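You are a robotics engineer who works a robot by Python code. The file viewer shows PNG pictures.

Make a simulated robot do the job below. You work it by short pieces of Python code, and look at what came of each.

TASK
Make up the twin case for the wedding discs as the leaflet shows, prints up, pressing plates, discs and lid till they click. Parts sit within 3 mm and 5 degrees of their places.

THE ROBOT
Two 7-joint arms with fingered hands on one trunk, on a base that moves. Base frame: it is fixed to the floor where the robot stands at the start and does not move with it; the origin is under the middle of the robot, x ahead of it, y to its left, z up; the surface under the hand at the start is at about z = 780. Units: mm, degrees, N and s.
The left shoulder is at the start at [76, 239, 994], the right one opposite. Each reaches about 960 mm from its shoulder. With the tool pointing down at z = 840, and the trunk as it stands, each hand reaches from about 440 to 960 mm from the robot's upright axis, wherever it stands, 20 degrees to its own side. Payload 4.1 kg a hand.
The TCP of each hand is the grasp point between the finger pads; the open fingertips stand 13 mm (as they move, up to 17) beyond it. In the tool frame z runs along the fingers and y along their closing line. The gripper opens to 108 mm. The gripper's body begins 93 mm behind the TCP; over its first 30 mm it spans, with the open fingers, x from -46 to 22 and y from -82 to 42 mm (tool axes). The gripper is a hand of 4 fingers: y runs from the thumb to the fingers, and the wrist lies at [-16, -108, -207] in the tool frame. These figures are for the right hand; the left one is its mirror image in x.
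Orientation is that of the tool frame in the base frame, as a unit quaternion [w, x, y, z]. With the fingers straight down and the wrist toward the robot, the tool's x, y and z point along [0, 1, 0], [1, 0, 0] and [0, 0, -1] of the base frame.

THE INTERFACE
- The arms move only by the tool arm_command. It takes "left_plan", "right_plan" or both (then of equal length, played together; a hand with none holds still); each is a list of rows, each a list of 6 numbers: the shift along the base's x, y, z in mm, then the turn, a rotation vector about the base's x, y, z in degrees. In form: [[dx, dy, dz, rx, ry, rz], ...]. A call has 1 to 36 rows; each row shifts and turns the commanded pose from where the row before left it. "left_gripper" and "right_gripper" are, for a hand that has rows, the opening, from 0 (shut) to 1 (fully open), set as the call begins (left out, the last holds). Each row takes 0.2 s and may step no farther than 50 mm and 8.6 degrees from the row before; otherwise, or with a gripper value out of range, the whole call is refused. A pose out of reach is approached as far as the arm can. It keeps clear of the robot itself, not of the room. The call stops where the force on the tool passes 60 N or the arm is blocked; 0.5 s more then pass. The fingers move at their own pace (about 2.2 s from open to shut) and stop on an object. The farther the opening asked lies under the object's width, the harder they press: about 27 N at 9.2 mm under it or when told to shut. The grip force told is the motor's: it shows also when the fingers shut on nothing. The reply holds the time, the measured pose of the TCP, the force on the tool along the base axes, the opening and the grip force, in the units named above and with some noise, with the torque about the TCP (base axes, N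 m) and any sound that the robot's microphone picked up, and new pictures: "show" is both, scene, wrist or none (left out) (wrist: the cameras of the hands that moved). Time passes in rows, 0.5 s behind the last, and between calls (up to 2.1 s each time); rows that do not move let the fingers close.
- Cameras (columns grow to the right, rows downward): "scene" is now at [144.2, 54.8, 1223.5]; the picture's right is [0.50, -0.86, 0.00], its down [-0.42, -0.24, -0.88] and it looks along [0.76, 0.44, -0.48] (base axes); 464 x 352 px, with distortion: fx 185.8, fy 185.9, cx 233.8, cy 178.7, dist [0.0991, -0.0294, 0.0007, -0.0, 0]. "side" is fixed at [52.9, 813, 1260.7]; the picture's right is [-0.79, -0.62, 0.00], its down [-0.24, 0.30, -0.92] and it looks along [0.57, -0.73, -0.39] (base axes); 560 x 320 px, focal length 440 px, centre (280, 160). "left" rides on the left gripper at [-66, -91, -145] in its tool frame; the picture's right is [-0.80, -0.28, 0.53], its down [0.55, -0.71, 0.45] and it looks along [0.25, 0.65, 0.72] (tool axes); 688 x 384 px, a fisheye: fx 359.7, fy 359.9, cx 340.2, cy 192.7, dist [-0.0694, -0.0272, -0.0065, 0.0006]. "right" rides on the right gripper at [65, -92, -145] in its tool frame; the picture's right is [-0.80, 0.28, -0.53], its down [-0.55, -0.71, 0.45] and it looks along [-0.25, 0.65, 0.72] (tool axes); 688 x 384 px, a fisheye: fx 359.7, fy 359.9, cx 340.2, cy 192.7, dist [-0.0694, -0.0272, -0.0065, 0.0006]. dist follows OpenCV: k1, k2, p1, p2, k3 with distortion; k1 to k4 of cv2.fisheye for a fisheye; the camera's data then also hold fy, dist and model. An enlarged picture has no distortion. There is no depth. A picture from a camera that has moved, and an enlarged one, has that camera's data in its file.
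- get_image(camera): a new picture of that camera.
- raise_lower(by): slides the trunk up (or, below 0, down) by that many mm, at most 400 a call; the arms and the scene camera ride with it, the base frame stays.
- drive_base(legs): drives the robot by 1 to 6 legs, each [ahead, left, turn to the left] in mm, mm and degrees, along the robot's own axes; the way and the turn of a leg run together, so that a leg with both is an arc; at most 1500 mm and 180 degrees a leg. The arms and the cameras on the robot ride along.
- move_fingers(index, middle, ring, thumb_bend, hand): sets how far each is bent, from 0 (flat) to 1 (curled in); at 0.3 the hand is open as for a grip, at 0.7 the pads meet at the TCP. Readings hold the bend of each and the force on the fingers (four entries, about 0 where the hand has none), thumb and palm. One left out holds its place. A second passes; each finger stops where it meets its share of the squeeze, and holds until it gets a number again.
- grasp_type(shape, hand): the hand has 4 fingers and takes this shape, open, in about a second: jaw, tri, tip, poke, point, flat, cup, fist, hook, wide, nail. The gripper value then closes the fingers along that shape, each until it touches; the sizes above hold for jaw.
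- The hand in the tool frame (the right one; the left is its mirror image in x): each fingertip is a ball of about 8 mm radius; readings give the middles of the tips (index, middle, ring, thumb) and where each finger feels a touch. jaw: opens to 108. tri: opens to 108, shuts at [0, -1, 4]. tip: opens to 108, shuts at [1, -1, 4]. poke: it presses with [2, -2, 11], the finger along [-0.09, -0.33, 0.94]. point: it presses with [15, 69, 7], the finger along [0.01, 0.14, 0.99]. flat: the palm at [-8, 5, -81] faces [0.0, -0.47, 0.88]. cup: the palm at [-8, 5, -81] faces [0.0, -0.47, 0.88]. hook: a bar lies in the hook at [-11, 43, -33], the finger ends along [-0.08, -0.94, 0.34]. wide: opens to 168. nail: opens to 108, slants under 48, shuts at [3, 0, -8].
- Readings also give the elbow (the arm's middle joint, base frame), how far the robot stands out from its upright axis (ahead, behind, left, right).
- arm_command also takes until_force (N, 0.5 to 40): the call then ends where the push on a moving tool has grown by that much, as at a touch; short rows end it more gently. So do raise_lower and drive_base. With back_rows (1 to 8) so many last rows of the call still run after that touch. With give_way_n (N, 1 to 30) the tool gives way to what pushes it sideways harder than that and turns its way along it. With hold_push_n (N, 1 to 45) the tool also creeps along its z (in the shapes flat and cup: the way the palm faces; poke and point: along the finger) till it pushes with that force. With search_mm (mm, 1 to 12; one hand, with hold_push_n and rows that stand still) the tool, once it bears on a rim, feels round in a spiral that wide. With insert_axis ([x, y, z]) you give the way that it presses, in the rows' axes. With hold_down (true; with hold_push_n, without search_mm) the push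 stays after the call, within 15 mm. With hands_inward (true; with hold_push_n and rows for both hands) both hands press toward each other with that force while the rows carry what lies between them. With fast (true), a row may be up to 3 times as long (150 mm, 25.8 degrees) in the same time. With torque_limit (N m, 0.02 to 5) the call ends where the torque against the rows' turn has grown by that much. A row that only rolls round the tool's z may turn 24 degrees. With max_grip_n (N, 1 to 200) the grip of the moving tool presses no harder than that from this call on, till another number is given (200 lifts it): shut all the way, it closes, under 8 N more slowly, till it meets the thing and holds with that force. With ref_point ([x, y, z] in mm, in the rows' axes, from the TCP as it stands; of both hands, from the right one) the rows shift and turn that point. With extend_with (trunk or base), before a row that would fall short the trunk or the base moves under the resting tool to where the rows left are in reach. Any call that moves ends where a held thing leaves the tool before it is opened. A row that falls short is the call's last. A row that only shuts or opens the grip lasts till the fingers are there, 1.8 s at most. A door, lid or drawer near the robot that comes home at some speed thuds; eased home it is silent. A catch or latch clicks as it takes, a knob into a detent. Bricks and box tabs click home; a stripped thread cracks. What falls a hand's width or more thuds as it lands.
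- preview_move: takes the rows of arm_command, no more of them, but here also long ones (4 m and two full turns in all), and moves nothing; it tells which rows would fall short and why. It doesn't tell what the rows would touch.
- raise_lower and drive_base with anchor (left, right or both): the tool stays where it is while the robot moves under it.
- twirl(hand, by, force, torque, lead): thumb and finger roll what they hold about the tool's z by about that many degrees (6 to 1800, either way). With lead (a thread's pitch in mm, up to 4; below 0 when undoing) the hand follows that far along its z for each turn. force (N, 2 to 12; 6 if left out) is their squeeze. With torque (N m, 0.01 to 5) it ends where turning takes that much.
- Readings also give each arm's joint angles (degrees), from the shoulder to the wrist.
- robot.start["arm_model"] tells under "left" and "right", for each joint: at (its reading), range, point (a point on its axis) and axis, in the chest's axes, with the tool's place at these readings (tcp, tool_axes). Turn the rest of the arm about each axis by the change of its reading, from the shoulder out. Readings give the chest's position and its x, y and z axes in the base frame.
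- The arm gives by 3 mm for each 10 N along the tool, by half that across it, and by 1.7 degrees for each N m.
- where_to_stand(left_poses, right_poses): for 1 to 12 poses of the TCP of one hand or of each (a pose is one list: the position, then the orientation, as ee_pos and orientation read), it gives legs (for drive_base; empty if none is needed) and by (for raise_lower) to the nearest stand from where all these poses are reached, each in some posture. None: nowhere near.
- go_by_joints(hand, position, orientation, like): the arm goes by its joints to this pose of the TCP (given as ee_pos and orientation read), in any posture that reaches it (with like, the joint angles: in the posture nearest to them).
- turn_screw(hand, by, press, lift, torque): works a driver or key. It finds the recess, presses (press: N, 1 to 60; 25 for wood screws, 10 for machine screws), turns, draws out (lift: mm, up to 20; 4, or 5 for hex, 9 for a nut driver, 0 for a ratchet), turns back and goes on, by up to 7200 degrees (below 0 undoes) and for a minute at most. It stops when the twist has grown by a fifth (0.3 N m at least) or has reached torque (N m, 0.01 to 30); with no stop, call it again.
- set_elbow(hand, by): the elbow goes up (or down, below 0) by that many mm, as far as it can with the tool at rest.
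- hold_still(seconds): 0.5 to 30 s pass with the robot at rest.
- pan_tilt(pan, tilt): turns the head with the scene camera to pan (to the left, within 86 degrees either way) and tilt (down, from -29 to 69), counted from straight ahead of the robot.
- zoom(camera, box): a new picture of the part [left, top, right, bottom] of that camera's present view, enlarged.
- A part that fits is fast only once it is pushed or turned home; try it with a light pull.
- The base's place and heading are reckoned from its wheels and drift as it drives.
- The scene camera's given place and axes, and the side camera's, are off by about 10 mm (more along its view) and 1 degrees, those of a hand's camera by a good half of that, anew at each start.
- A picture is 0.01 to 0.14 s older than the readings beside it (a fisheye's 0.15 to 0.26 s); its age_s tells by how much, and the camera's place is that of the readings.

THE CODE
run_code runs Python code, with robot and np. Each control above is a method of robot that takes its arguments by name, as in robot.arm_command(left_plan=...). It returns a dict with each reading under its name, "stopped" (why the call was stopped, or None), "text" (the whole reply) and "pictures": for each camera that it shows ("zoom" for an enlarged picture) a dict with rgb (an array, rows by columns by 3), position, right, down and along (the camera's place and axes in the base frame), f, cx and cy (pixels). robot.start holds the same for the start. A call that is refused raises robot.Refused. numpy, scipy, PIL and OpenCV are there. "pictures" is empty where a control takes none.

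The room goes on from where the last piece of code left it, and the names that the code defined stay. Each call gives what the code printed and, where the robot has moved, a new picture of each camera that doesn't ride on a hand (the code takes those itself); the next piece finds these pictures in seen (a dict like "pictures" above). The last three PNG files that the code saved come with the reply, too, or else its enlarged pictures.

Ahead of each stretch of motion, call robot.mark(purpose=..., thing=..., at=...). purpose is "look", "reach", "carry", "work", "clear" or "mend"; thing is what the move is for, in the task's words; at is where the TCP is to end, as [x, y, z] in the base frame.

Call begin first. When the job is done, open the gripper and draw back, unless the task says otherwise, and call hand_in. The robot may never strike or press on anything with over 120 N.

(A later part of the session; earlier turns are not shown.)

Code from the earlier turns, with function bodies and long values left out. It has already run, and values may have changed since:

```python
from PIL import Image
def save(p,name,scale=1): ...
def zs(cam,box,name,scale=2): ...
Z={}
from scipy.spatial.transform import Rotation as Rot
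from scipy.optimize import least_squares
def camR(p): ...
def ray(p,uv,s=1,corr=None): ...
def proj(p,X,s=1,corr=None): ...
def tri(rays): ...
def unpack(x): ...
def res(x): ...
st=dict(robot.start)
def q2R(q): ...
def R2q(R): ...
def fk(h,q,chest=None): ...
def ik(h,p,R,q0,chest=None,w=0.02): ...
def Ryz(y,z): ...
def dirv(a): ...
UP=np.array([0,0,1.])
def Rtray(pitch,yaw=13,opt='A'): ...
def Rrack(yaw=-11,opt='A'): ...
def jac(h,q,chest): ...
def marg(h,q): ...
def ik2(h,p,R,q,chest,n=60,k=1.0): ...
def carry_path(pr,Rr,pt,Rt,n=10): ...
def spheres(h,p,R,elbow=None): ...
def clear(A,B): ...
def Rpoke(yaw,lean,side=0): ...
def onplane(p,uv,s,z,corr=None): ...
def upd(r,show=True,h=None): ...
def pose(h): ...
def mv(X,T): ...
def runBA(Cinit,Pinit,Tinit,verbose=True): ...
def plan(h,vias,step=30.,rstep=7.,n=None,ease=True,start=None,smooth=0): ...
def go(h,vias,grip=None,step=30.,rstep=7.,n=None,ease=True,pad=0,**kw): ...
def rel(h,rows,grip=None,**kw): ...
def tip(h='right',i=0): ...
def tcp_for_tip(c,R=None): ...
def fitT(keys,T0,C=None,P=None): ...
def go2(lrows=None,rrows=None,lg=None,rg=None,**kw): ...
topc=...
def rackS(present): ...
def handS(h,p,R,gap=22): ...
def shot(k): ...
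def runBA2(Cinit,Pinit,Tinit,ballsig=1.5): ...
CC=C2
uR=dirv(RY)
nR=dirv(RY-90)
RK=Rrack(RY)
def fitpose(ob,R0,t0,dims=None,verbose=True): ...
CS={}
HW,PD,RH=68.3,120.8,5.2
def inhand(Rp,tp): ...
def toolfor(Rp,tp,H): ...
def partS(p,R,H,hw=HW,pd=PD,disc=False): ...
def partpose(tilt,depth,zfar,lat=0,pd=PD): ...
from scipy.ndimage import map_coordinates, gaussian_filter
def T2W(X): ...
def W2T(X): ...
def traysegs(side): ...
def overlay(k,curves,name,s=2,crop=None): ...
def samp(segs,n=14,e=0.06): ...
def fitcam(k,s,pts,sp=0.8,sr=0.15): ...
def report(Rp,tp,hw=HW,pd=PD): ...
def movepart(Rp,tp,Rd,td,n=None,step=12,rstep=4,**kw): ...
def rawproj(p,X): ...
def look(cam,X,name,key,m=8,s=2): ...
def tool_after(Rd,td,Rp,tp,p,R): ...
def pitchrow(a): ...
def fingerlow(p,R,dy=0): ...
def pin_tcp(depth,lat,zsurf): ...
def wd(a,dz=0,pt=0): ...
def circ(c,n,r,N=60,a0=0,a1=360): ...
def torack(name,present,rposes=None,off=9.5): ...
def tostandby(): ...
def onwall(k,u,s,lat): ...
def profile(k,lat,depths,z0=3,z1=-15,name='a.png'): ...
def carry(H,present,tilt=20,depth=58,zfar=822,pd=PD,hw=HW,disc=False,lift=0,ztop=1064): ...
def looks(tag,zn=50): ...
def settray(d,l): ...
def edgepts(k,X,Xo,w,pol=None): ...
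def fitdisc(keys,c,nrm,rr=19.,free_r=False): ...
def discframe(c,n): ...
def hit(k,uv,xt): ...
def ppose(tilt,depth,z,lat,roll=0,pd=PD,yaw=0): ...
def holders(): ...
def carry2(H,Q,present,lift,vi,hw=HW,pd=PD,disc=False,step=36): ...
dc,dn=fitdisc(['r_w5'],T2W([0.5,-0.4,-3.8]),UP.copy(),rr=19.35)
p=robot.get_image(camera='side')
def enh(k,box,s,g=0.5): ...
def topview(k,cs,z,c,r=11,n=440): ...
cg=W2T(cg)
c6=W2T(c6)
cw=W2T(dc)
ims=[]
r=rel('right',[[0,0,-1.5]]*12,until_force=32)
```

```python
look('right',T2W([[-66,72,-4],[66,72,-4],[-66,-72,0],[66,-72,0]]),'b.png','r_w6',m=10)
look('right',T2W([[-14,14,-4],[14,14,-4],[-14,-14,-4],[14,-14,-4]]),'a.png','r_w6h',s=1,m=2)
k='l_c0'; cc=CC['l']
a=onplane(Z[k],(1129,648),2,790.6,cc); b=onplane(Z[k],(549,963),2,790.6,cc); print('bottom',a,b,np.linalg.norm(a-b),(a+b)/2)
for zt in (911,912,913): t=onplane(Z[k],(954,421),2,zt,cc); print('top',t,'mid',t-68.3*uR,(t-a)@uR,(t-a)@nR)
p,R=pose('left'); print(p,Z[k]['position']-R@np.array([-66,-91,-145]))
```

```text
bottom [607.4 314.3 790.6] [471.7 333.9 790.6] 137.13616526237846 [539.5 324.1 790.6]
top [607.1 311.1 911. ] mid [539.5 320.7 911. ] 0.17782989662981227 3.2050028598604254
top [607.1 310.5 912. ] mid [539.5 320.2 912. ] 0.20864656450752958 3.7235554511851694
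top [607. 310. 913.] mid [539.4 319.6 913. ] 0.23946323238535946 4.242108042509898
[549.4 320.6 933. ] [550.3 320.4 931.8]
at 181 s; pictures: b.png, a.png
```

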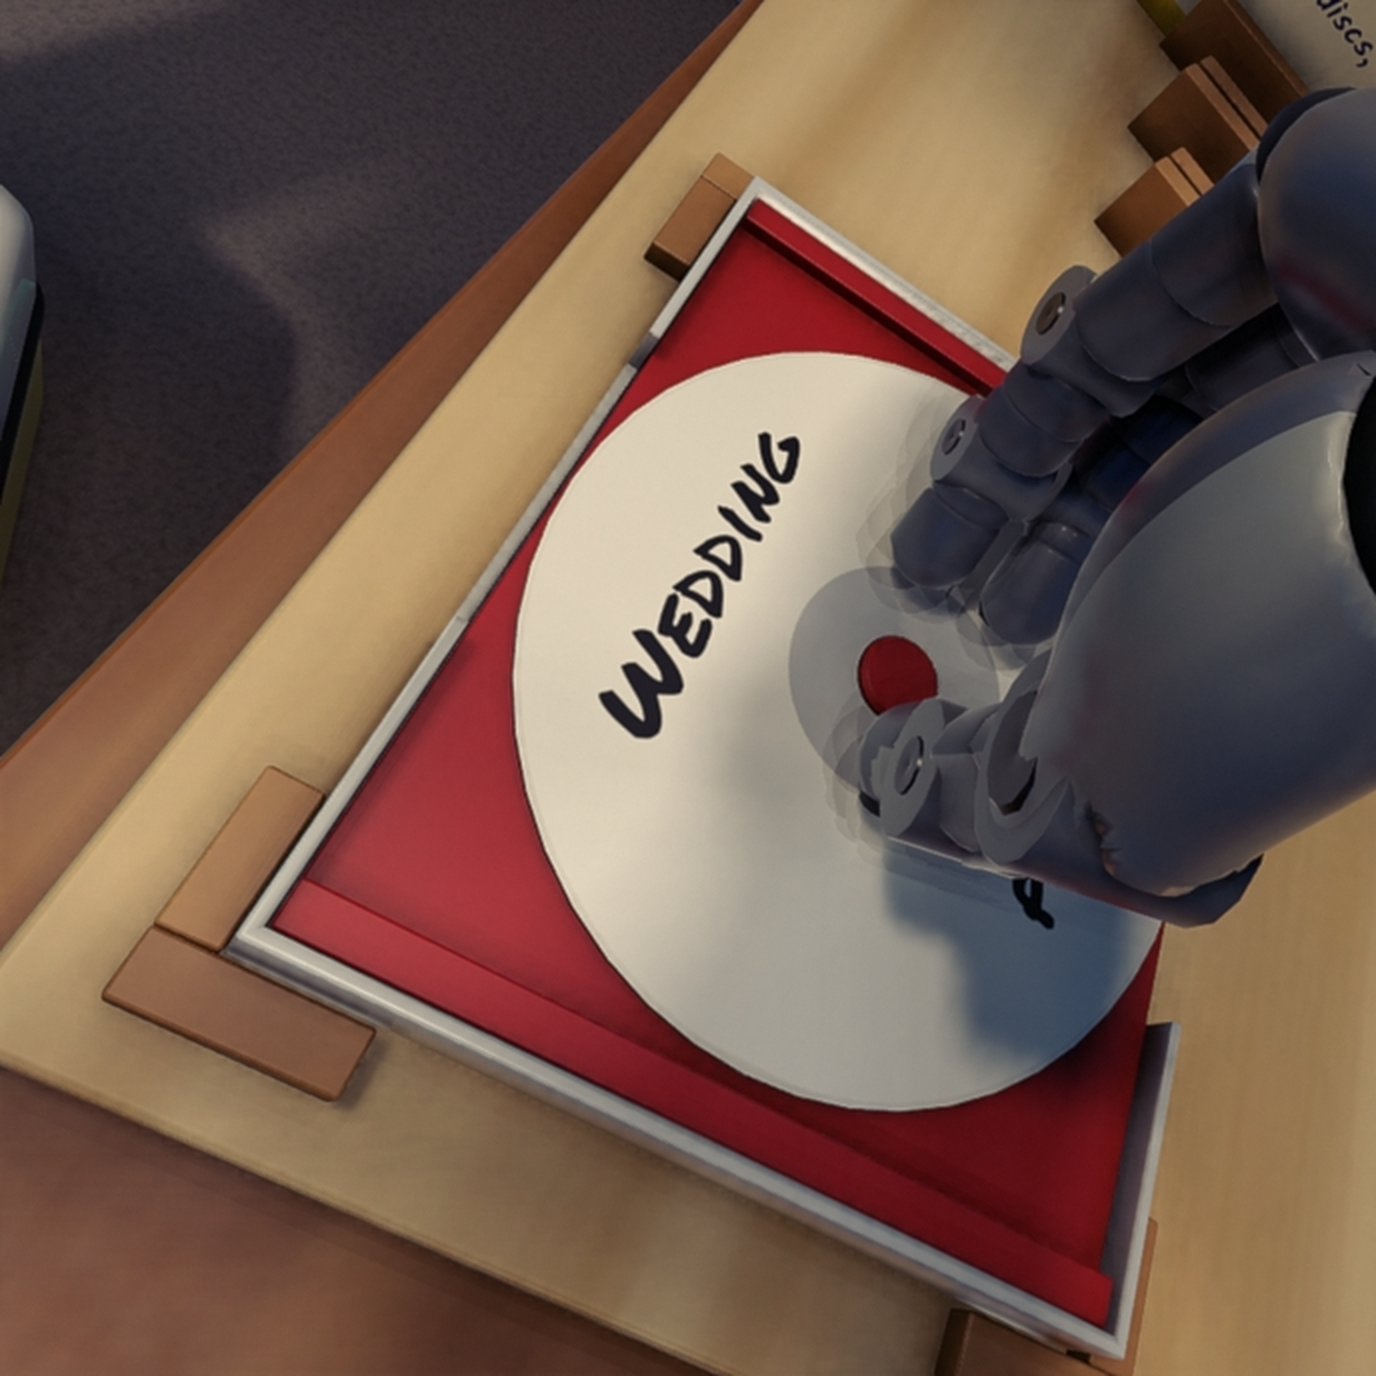

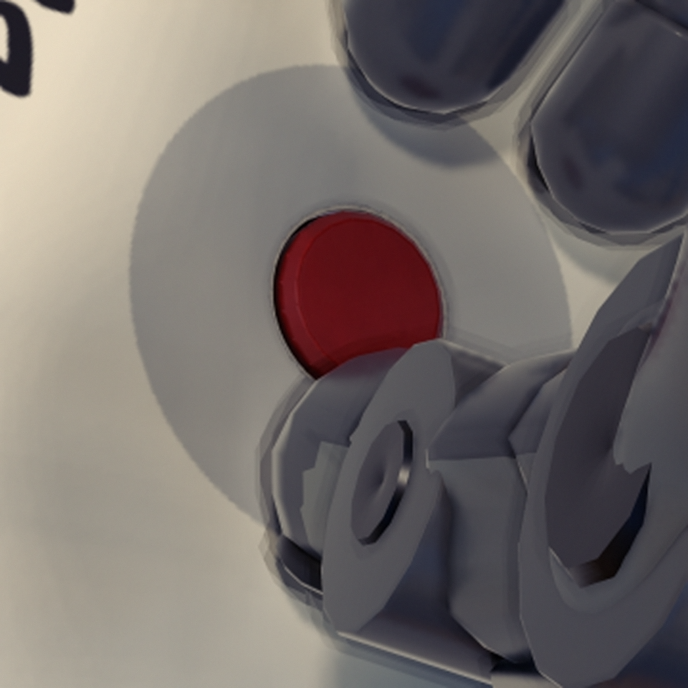

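```python
topc['card']=np.array([539.4,320.3,912.0])
g=topc['card']+9.5*uR; g[2]=904
p,R=pose('left'); ps=np.array([549.9,320.4,932.8])
lrows,_=plan('left',[(g+[0,0,16],RK),(g,RK)],step=9,start=(ps,R))
robot.mark(purpose='reach',thing='card',at=g.tolist())
r=go2(lrows,tostandby(),rg=0.05)
p,R=pose('left'); print(g,p-g)
if np.linalg.norm(st['left_ft_force'])<3 and abs((p-g)@nR)<2.5:
    r=rel('left',[[0,0,0]]*2,grip=0)
```

```text
t 182.9 stopped: None
  left [549.1, 318.4, 903.6] F [0.2, 0.2, -0.5] gap 10.8 grip 0.0 ff [0.1, 0.1, 0.0, 0.0, 0.0, 0.0] q [119, 68, -112, 105, -89, 98, -48]
  right [636.5, 13.6, 866.8] F [-0.9, -0.1, -0.1] gap 4.7 grip 0.1 ff [0.0, 0.1, 0.0, 0.0, 0.0, 0.1] q [97, 40, -95, 68, -35, 64, 106]
  > left joints allow a turn about the tool's z of: [100.0, -240.0]
  > right joints allow a turn about the tool's z of: [70.0, -70.0]
[548.8 319.  904. ] [ 0.3 -0.6 -0.4]
t 184.2 stopped: None
  left [548.1, 316.9, 902.3] F [0.6, 0.6, 0.1] gap 0.4 grip 18.2 ff [7.1, 4.0, 4.1, 0.0, 14.4, 0.0] q [119, 68, -112, 105, -89, 98, -49]
  > left joints allow a turn about the tool's z of: [100.0, -240.0]
at 184 s; pictures: scene, side
```

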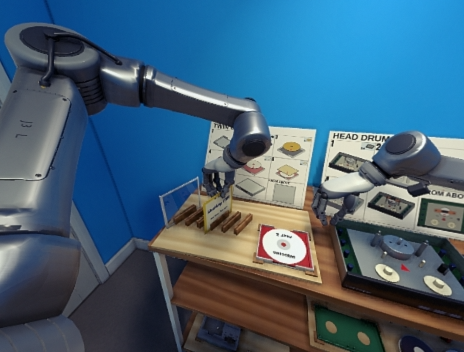

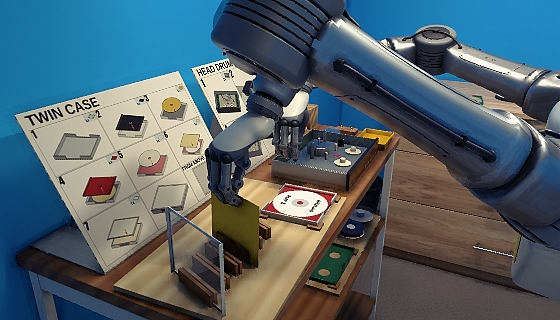

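```python
look('right',T2W([[-72,80,-9],[72,80,-9],[-72,-80,0],[72,-80,0]]),'a.png','r_w7')
look('right',T2W([[-14,14,-4],[14,14,-4],[-14,-14,-4],[14,-14,-4]]),'b.png','r_w7h',s=1,m=2)
zs('side',[70,150,230,270],'c.png',2)
```

```text
at 184 s; pictures: a.png, b.png, c.png
```

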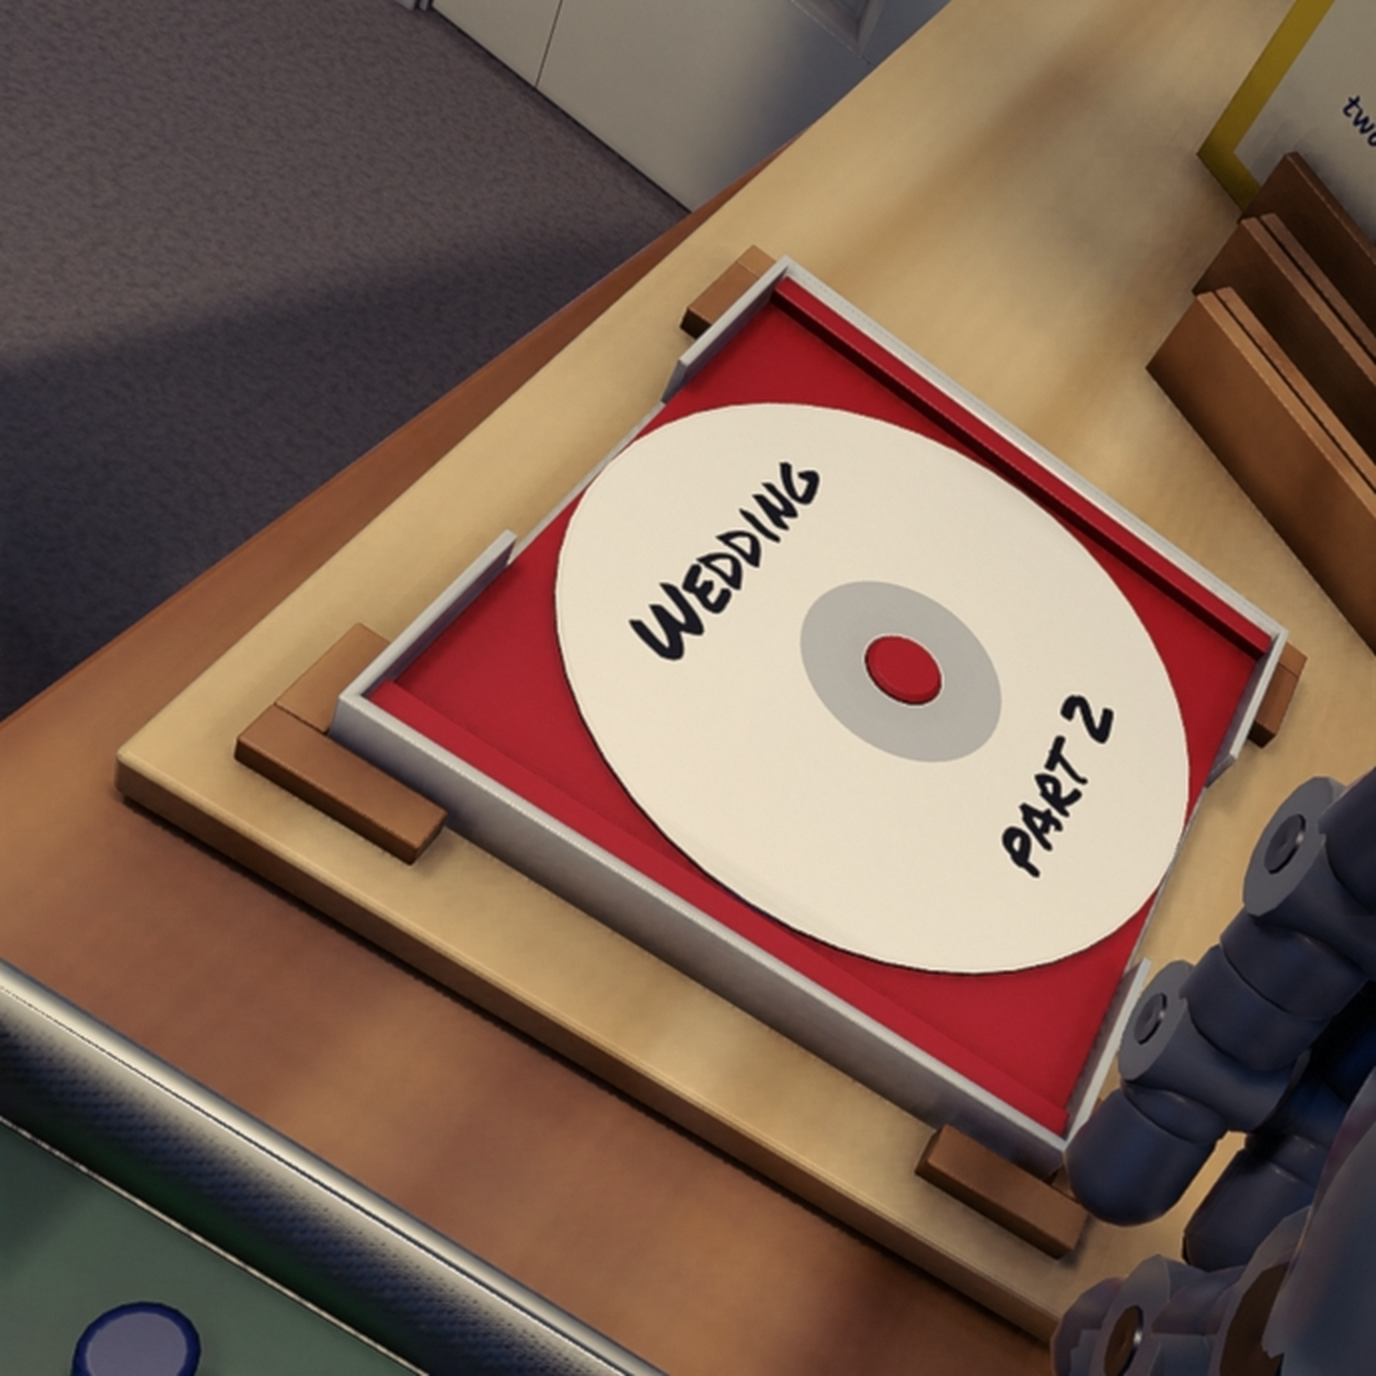

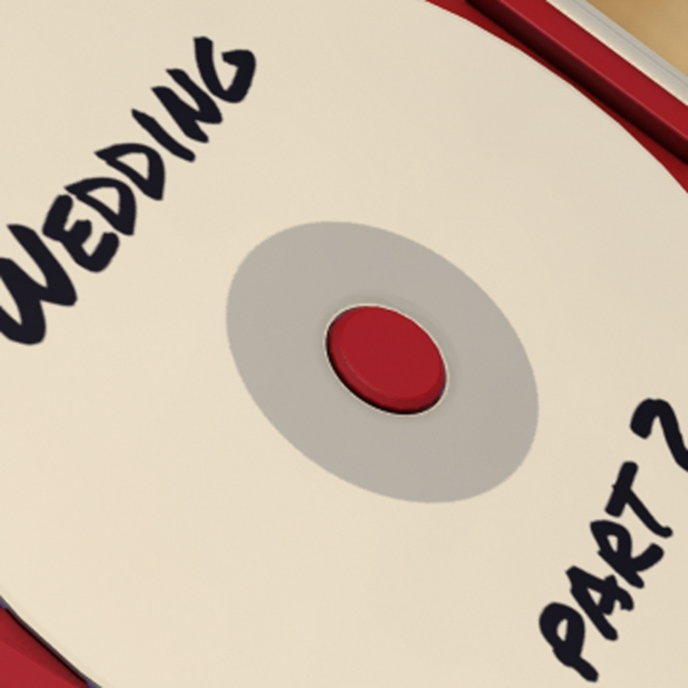

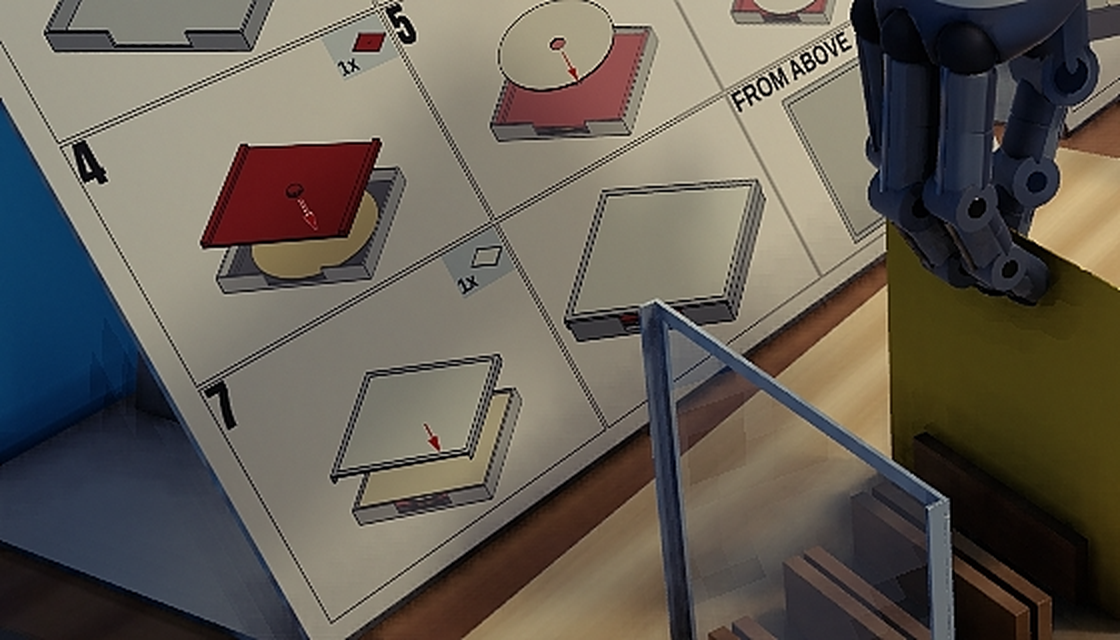

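```python
fitcam('r_w7',2,{'uNR':(339,696),'uFL':(1288,631),'uNL':(785,256)})
c7,_=fitdisc(['r_w7'],T2W([0.5,-0.4,-4.2]),UP.copy(),rr=19.35); c7=W2T(c7)
ims=[np.clip(topview('r_g7',CS['r_g7'],cg[2],cg)*3.5,0,255),np.clip(topview('r_w7',CS['r_w7'],c7[2],c7)*1.1,0,255)]
Image.fromarray(np.hstack(ims).astype(np.uint8)).save('a.png')
present=['lid']
Hc=(Rot.from_euler('xz',[1.5,-5.2],degrees=True).as_matrix(),np.array([9.3,-0.6,-9.2]))
rows,pe,ok=carry2(Hc,ppose(17,56.5,9,1.0,1.5),present,(5,10,15,20),[(0.10,-2,985,.08),(0.52,-10,975,.52),(0.92,-3,900,.9)])
```

```text
r_w7 cam [-0.12, 1.56, -1.2, -0.08, -0.02, -0.03] res [[0, 0], [1, 1], [-1, -1]]
centre [0.54, -0.29, -3.82] tilt 0.1 roll 0.1 ring 19.34 med 0.02
18 rack [11, 25, 41, 40, 39, 45, 53, 60, 67, 74, 79, 81, 79, 73, 64, 54, 43, 32, 33]
right [188, 200, 220, 208, 194, 180, 164, 147, 129, 109, 89, 71, 55, 41, 31, 25, 26, 40, 50] 
lowest [841, 853, 868, 865, 863, 862, 862, 863, 866, 869, 872, 873, 872, 869, 865, 858, 849, 830, 815] end [497.8 102.9 847. ]
every row is in reach
at 184 s; pictures: scene, side, a.png
```

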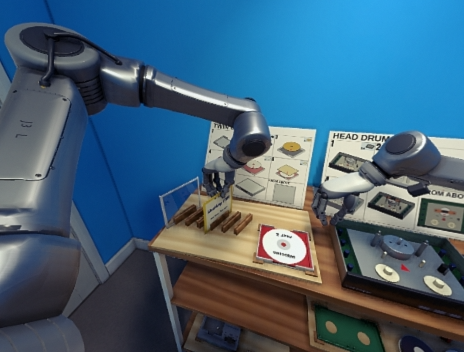

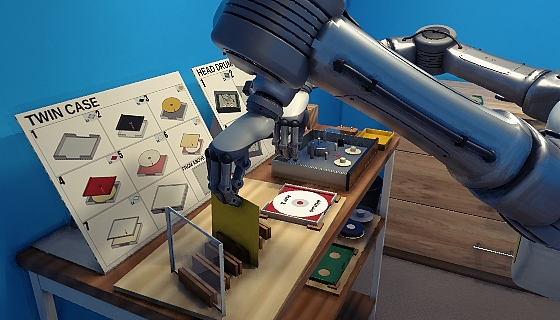

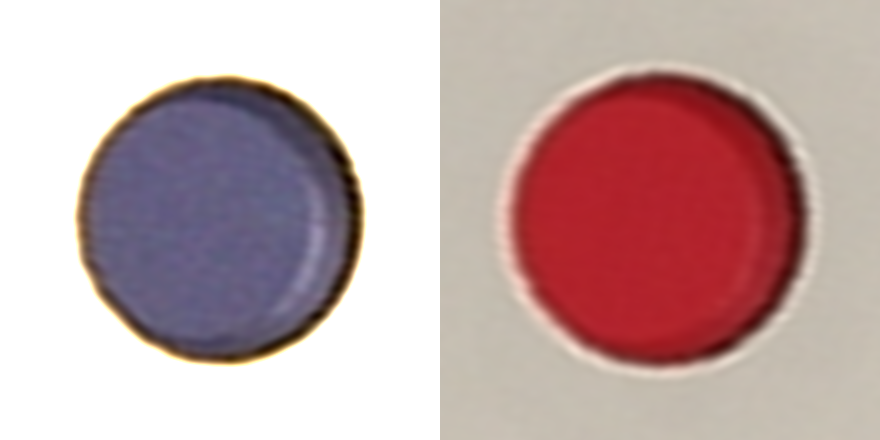

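```python
robot.mark(purpose='carry',thing='card',at=pe.tolist())
if ok: r=go2(rows+[[0]*6],[[0,0,0]],rg=0.05)
```

```text
t 190.1 stopped: None
  left [498.0, 105.0, 848.1] F [0.2, 0.0, 0.3] gap 0.0 grip 18.1 ff [9.4, 2.4, 1.9, 0.0, 13.7, 0.0] q [123, 38, -108, 127, -102, 72, 127]
  right [636.5, 14.1, 866.6] F [-0.4, 0.6, -0.1] gap 4.7 grip 0.2 ff [0.0, 0.0, 0.1, 0.0, 0.1, 0.0] q [97, 40, -95, 68, -35, 64, 106]
  > left joints allow a turn about the tool's z of: [90.0, -50.0]
  > right joints allow a turn about the tool's z of: [70.0, -70.0]
at 190 s; pictures: scene, side
```

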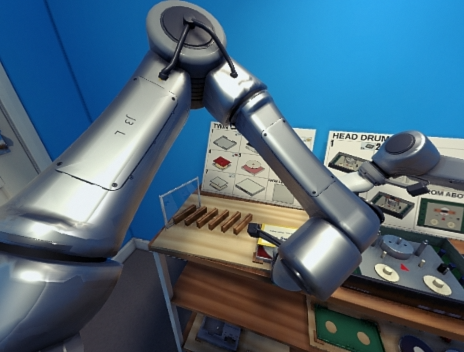

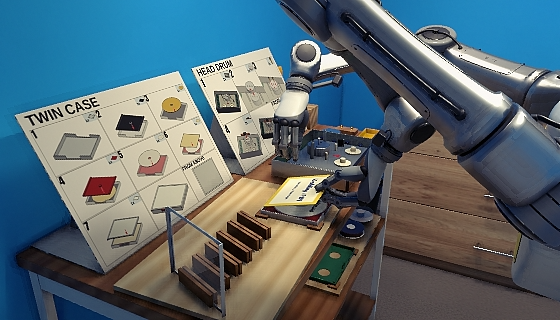

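```python
looks('c1',zn=58)
```

```text
at 190 s; pictures: a.png, b.png
```

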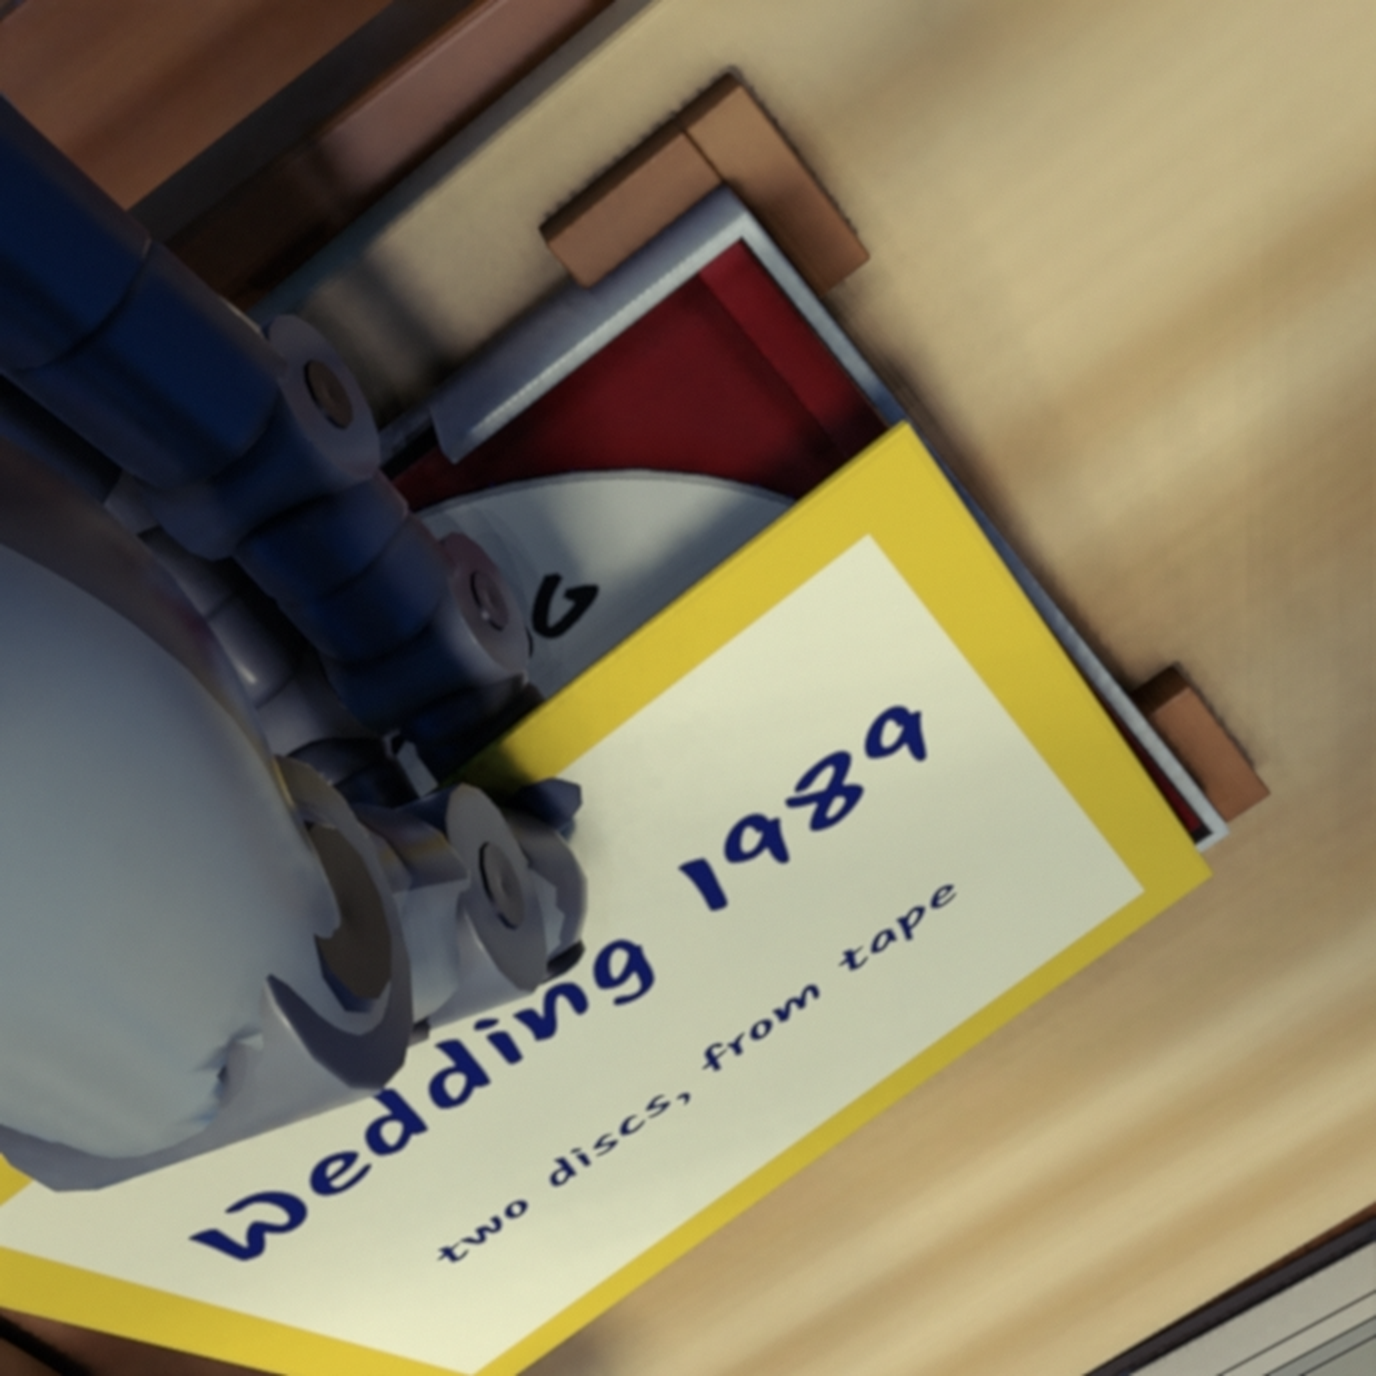

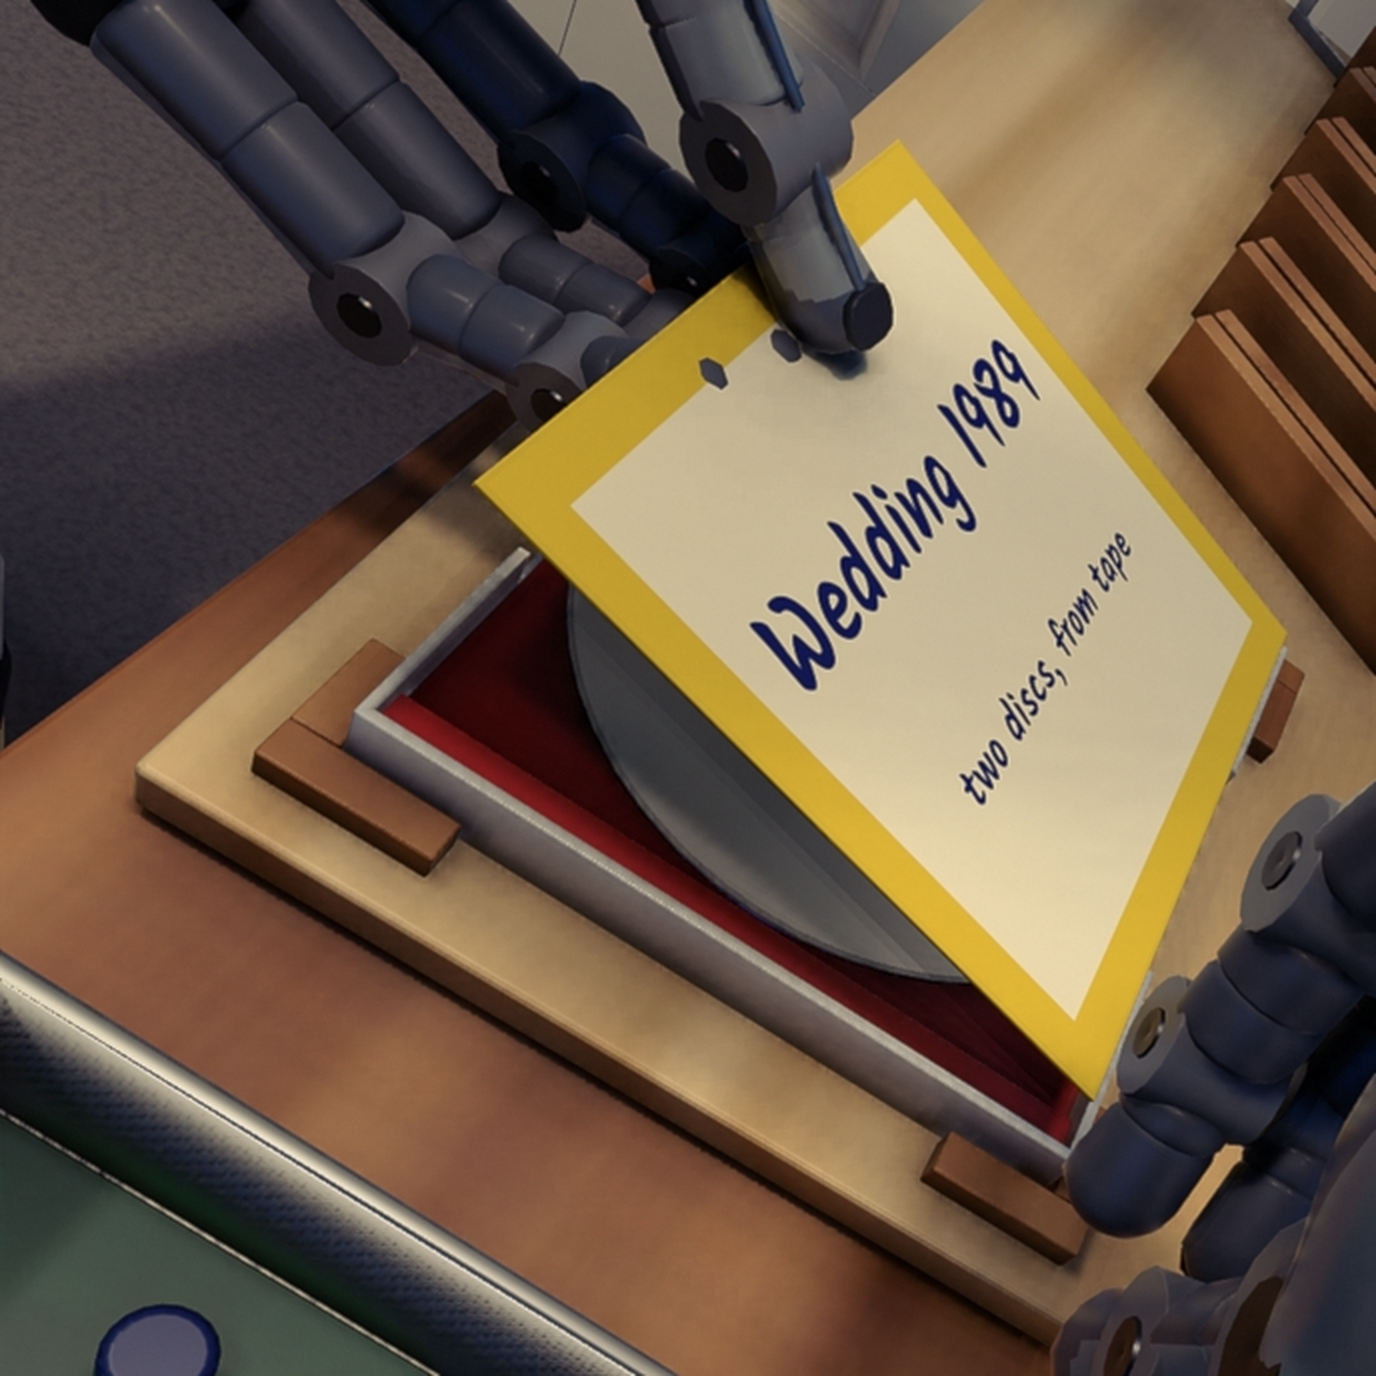

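```python
fitcam('l_c1',2,{'uNL':(745,208),'uFL':(1229,832),'kNL':(730,68),'kFL':(1269,793)})
fitcam('r_c1',2,{'uNR':(354,713),'uFR':(1071,1164),'kNR':(252,755),'kFR':(1072,1250)})
def cardob(hw,pd,m,obs):
    P={'NL':(-hw,0,0),'NR':(hw,0,0),'FL':(-hw,0,pd),'FR':(hw,0,pd),'nl':(-hw+m[0],0,m[1]),'nr':(hw-m[0],0,m[1]),'fl':(-hw+m[0],0,pd-m[1]),'fr':(hw-m[0],0,pd-m[1])}
    return [(k,2,[(P[n],uv) for n,uv in d.items()]) for k,d in obs.items()]
obs={'l_c1':{'NL':(909,423),'FL':(1213,874),'nl':(869,534),'fl':(1145,890),'fr':(472,1373)},
     'r_c1':{'NR':(475,483),'NL':(899,140),'FL':(1288,632),'FR':(1094,1099),'nr':(570,505),'nl':(917,197),'fl':(1253,622),'fr':(1076,1021)}}
R0,t0=ppose(17,57,10,0,2)
def f(x):
    R=Rot.from_rotvec(np.radians(x[3:6])).as_matrix()@R0; t=t0+x[:3]
    return np.concatenate([(proj(Z[k],np.array([a for a,b in pts],float)@R.T+t,s,CS[k])-np.array([b for a,b in pts])).ravel() for k,s,pts in cardob(x[6],x[7],x[8:10],obs)])
s=least_squares(f,[0,0,0,0,0,0,HW,PD,10,10],loss='soft_l1',f_scale=2); print(s.x[6:].round(2),s.fun.round(0))
CW,CD,CM=s.x[6],s.x[7],s.x[8:10]
Rp,tp=fitpose(cardob(CW,CD,CM,obs),R0,t0); report(Rp,tp,CW,CD); print('tilt',np.degrees(np.arcsin(-Rp[2,2])))
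```

```text
l_c1 cam [1.02, 0.15, 2.07, 0.06, 0.05, -0.04] res [[-2, -1], [-1, 1], [7, 2], [1, -6]]
r_c1 cam [-0.27, 1.41, -2.28, -0.14, -0.1, -0.0] res [[0, 3], [3, 4], [-1, -5], [-1, -1]]
[ 67.6 120.2   8.8   9.1] [ 2.  1.  2.  0. -1. -1. -0.  1. -0.  1.  2. -0. -1. -2. -1.  1.  0.  0.  0.  1. -4.  0. -1.  1. -2. -1.]
res [2, 1, 2, 0, -1, -1, 0, 1, 0, 1, 2, 0, -1, -2, -1, 1, 0, 0, 0, 1, -4, 0, -1, 1, -2, -1]
   nearL [-55.9 -70.5  40.8]   nearR [-58.4  64.3  49.4]   farL [ 59.5 -66.3   7.6]   farR [57.  68.6 16.2]
tilt 16.034919501167206
at 190 s; pictures: none, as the robot has not moved
```

```python
Qs=[ppose(15.5,58,3.0,0.5,1.5,pd=CD),ppose(15,58.3,-0.4,0.1,1.4,pd=CD),ppose(14.5,58.8,-2.4,-0.5,0,pd=CD),ppose(14.3,61.0,-3.2,-0.4,0,pd=CD)]
p,R=pose('left'); vias=[tool_after(*Q,Rp,tp,p,R) for Q in Qs]
rows,ps=plan('left',vias,step=3.6,rstep=1.2); print(np.round(rows,1))
robot.mark(purpose='carry',thing='card',at=vias[-1][0].tolist())
r=rel('left',rows+[[0]*6],until_force=4); print(vias[-1][0])
```

```text
[[-0.  -0.7 -1.4  0.3  0.   0.2]
 [-0.  -1.1 -2.7  0.6  0.   0.3]
 [-0.  -0.7 -3.1  0.7  0.   0.3]
 [-0.  -0.2 -3.1  0.6 -0.1  0.3]
 [-0.   0.3 -3.2  0.2 -0.3  0. ]
 [ 0.1 -0.  -2.2  0.9 -0.1  0. ]
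 [ 0.7  0.1 -1.5  0.6 -0.1  0. ]
 [ 1.5  0.4 -0.7  0.  -0.1 -0. ]]
t 192.4 stopped: None
  left [500.4, 103.0, 831.2] F [-1.6, 0.8, -0.4] gap 0.0 grip 17.9 ff [8.7, 3.8, 1.8, 0.1, 13.5, 0.1] q [122, 33, -110, 125, -103, 75, 129]
  > left joints allow a turn about the tool's z of: [80.0, -50.0]
[500.2 103.1 830.2]
at 192 s; pictures: scene, side
```

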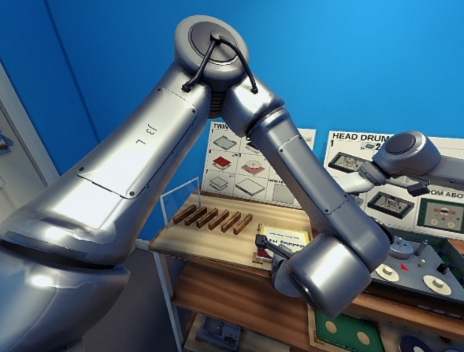

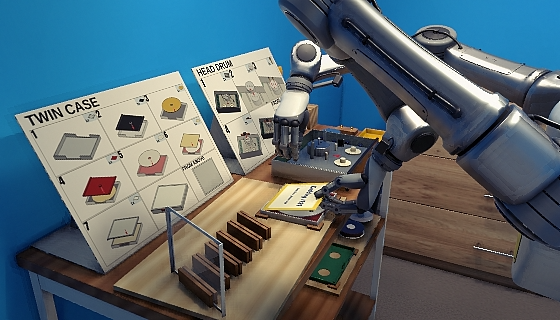

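```python
looks('c2',zn=35)
```

```text
at 192 s; pictures: a.png, b.png
```

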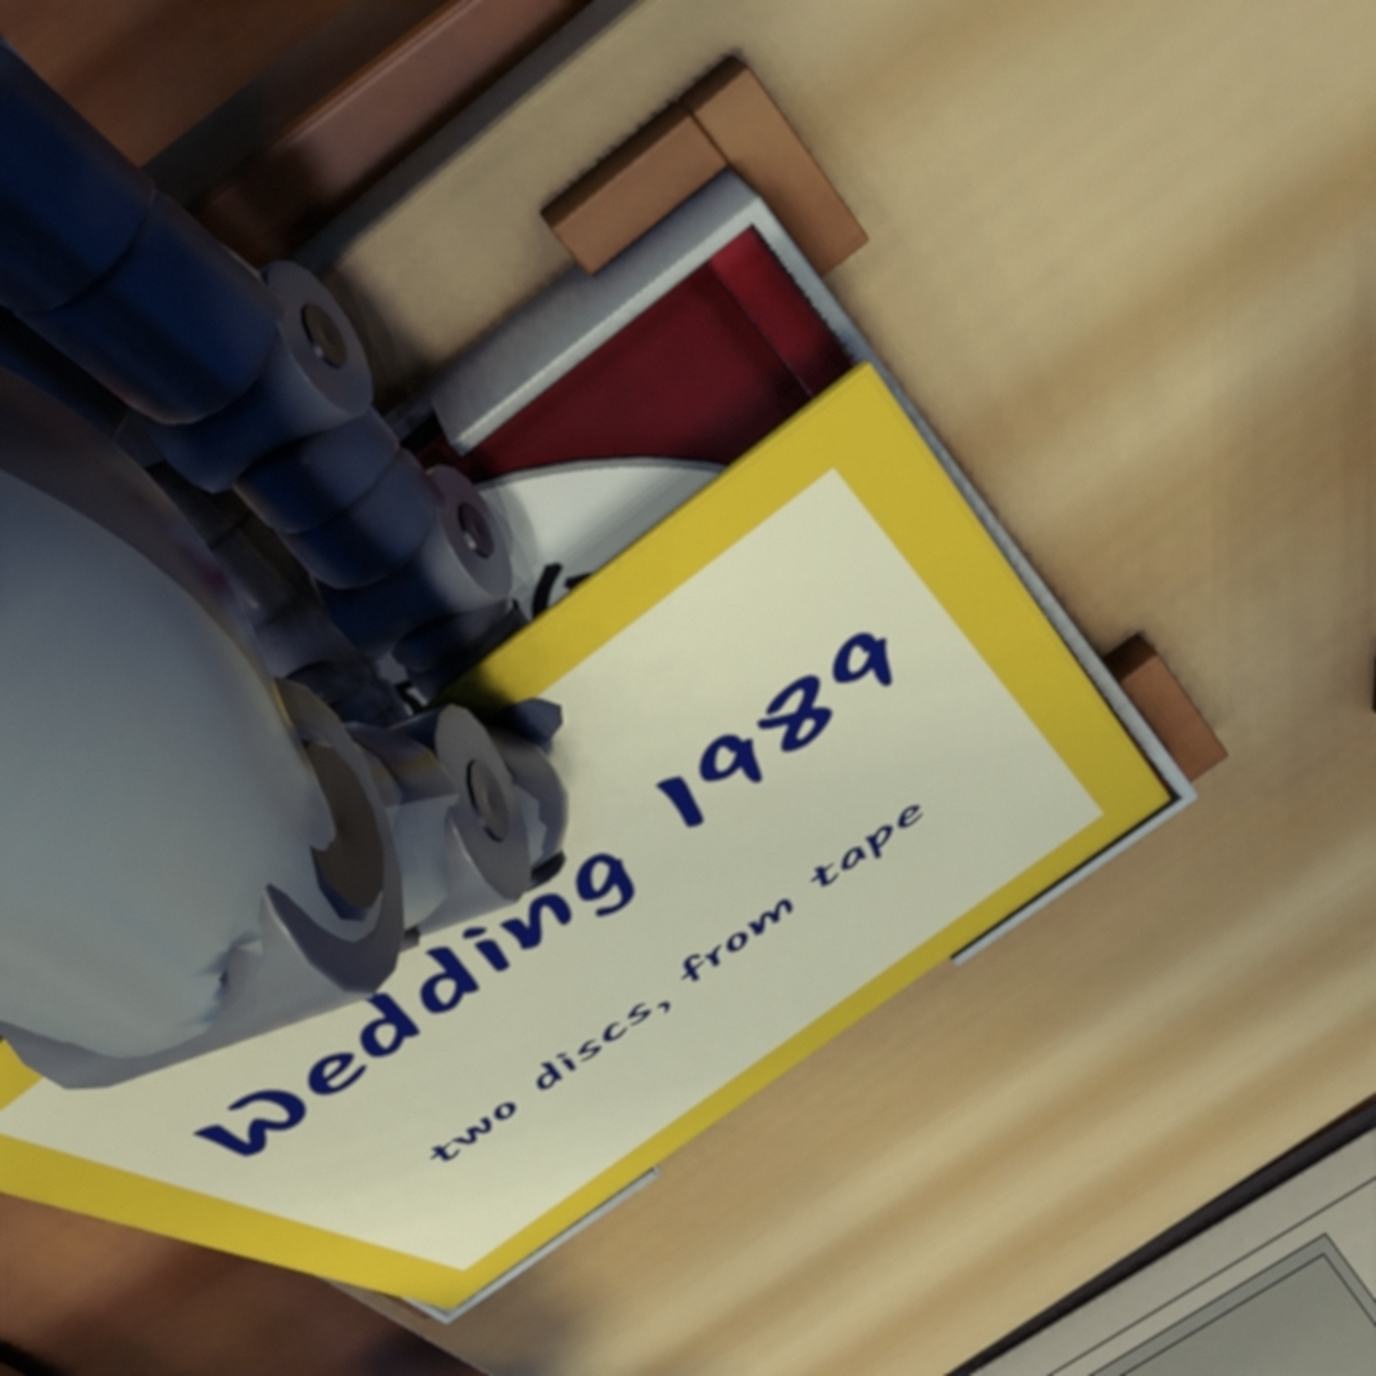

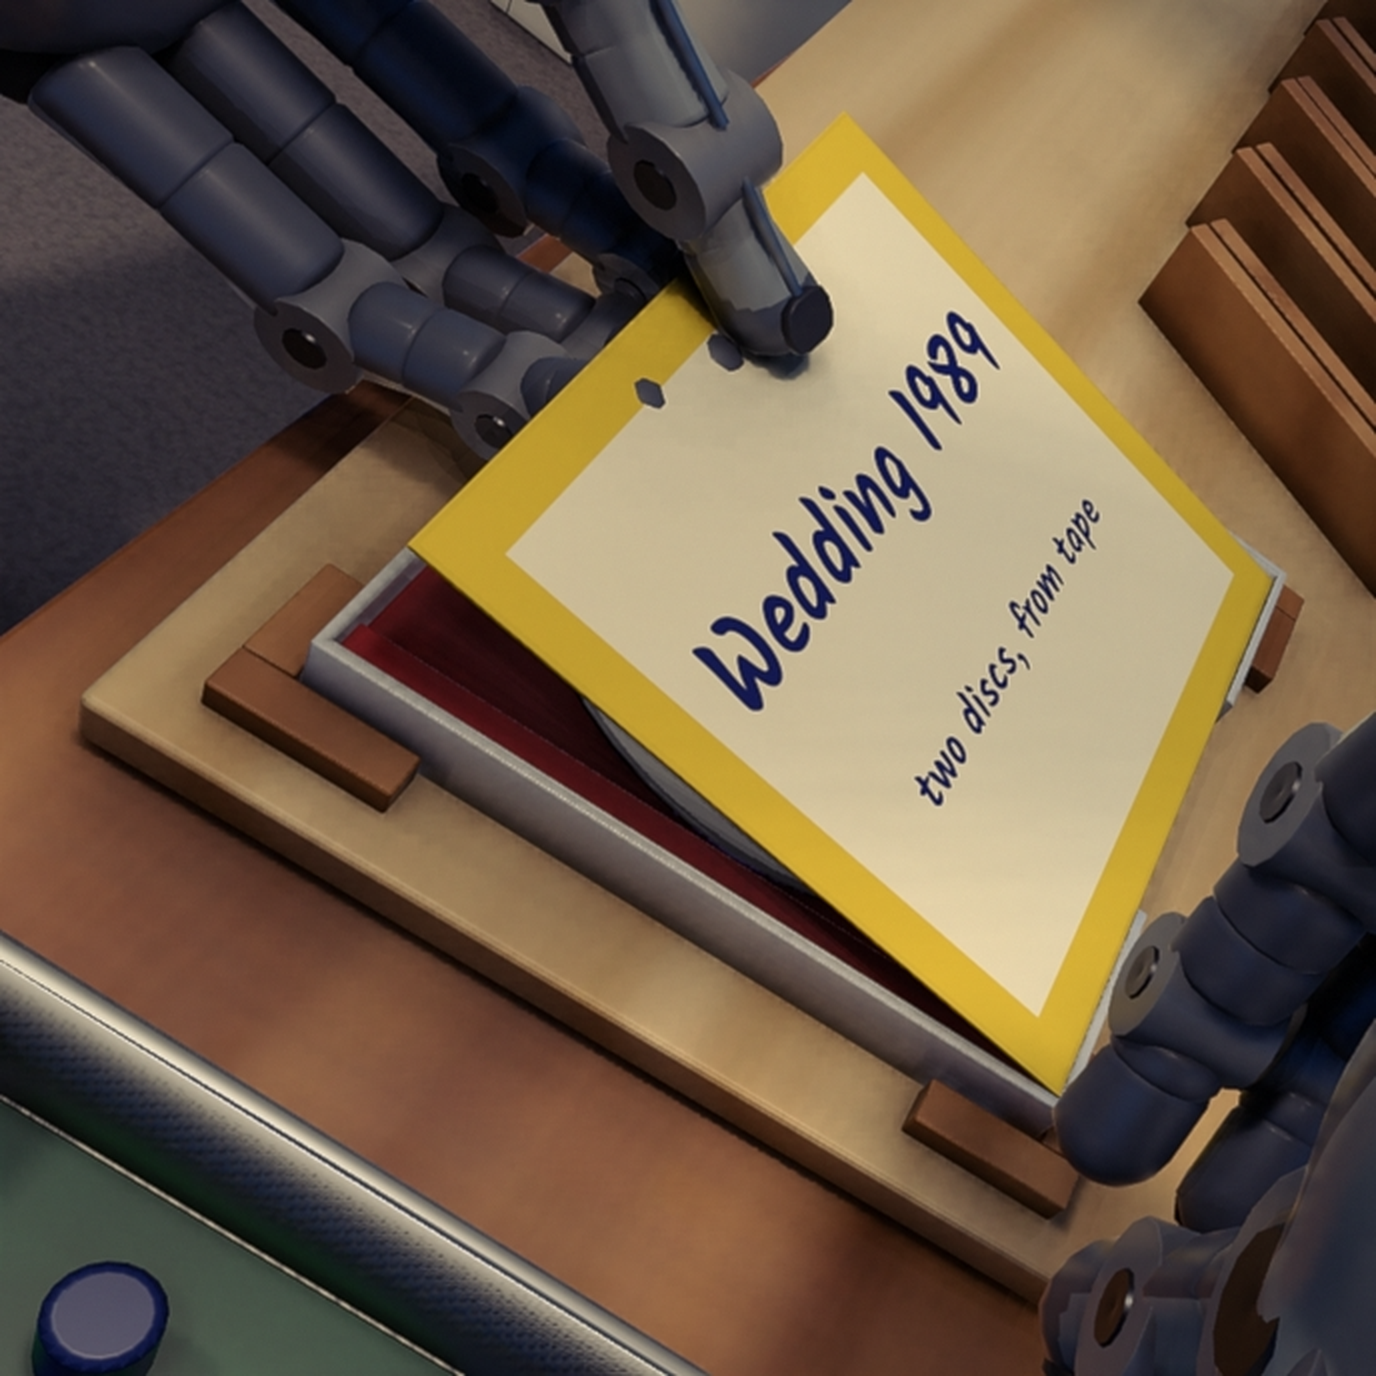

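```python
fitcam('l_c2',2,{'uNL':(755,194),'uFL':(1198,797),'uFR':(445,1324)})
fitcam('r_c2',2,{'uNR':(311,642),'uFL':(1286,574),'kNR':(203,685),'kFR':(1066,1201)})
obs={'l_c2':{'NL':(869,364),'FL':(1171,796),'FR':(448,1309),'nl':(835,468),'fl':(1104,813),'fr':(466,1270)},
     'r_c2':{'NR':(409,545),'NL':(846,112),'FL':(1274,579),'FR':(1060,1092),'nr':(505,554),'nl':(863,171),'fl':(1234,574),'fr':(1039,1017)}}
Rp,tp=fitpose(cardob(CW,CD,CM,obs),*Qs[-1]); report(Rp,tp,CW,CD); print('tilt',np.degrees(np.arcsin(-Rp[2,2])))
look('right',T2W([[50,60,-4],[66,60,-4],[50,74,4],[66,74,4]]),'a.png','r_c2c',s=1,m=3)
look('left',T2W([[50,50,-4],[66,50,-4],[50,74,4],[66,74,4]]),'b.png','l_c2c',s=1,m=3)
```

```text
l_c2 cam [1.98, 0.9, 1.11, 0.01, -0.04, 0.08] res [[1, 1], [-1, -1], [0, 0]]
r_c2 cam [-0.14, 0.64, -0.56, -0.09, 0.06, 0.25] res [[0, 3], [2, 0], [0, -4], [-1, 1]]
res [1, 0, -1, 4, 4, -3, -3, -1, -1, 2, -1, -4, 1, -2, -3, -2, 1, 2, 3, 3, 0, -1, -2, 0, 1, 1, 2, -1]
   nearL [-55.4 -68.1  26.3]   nearR [-55.6  67.   26.6]   farL [ 61.7 -67.9  -0.7]   farR [61.5 67.3 -0.5]
tilt 13.01283390636154
at 192 s; pictures: a.png, b.png
```

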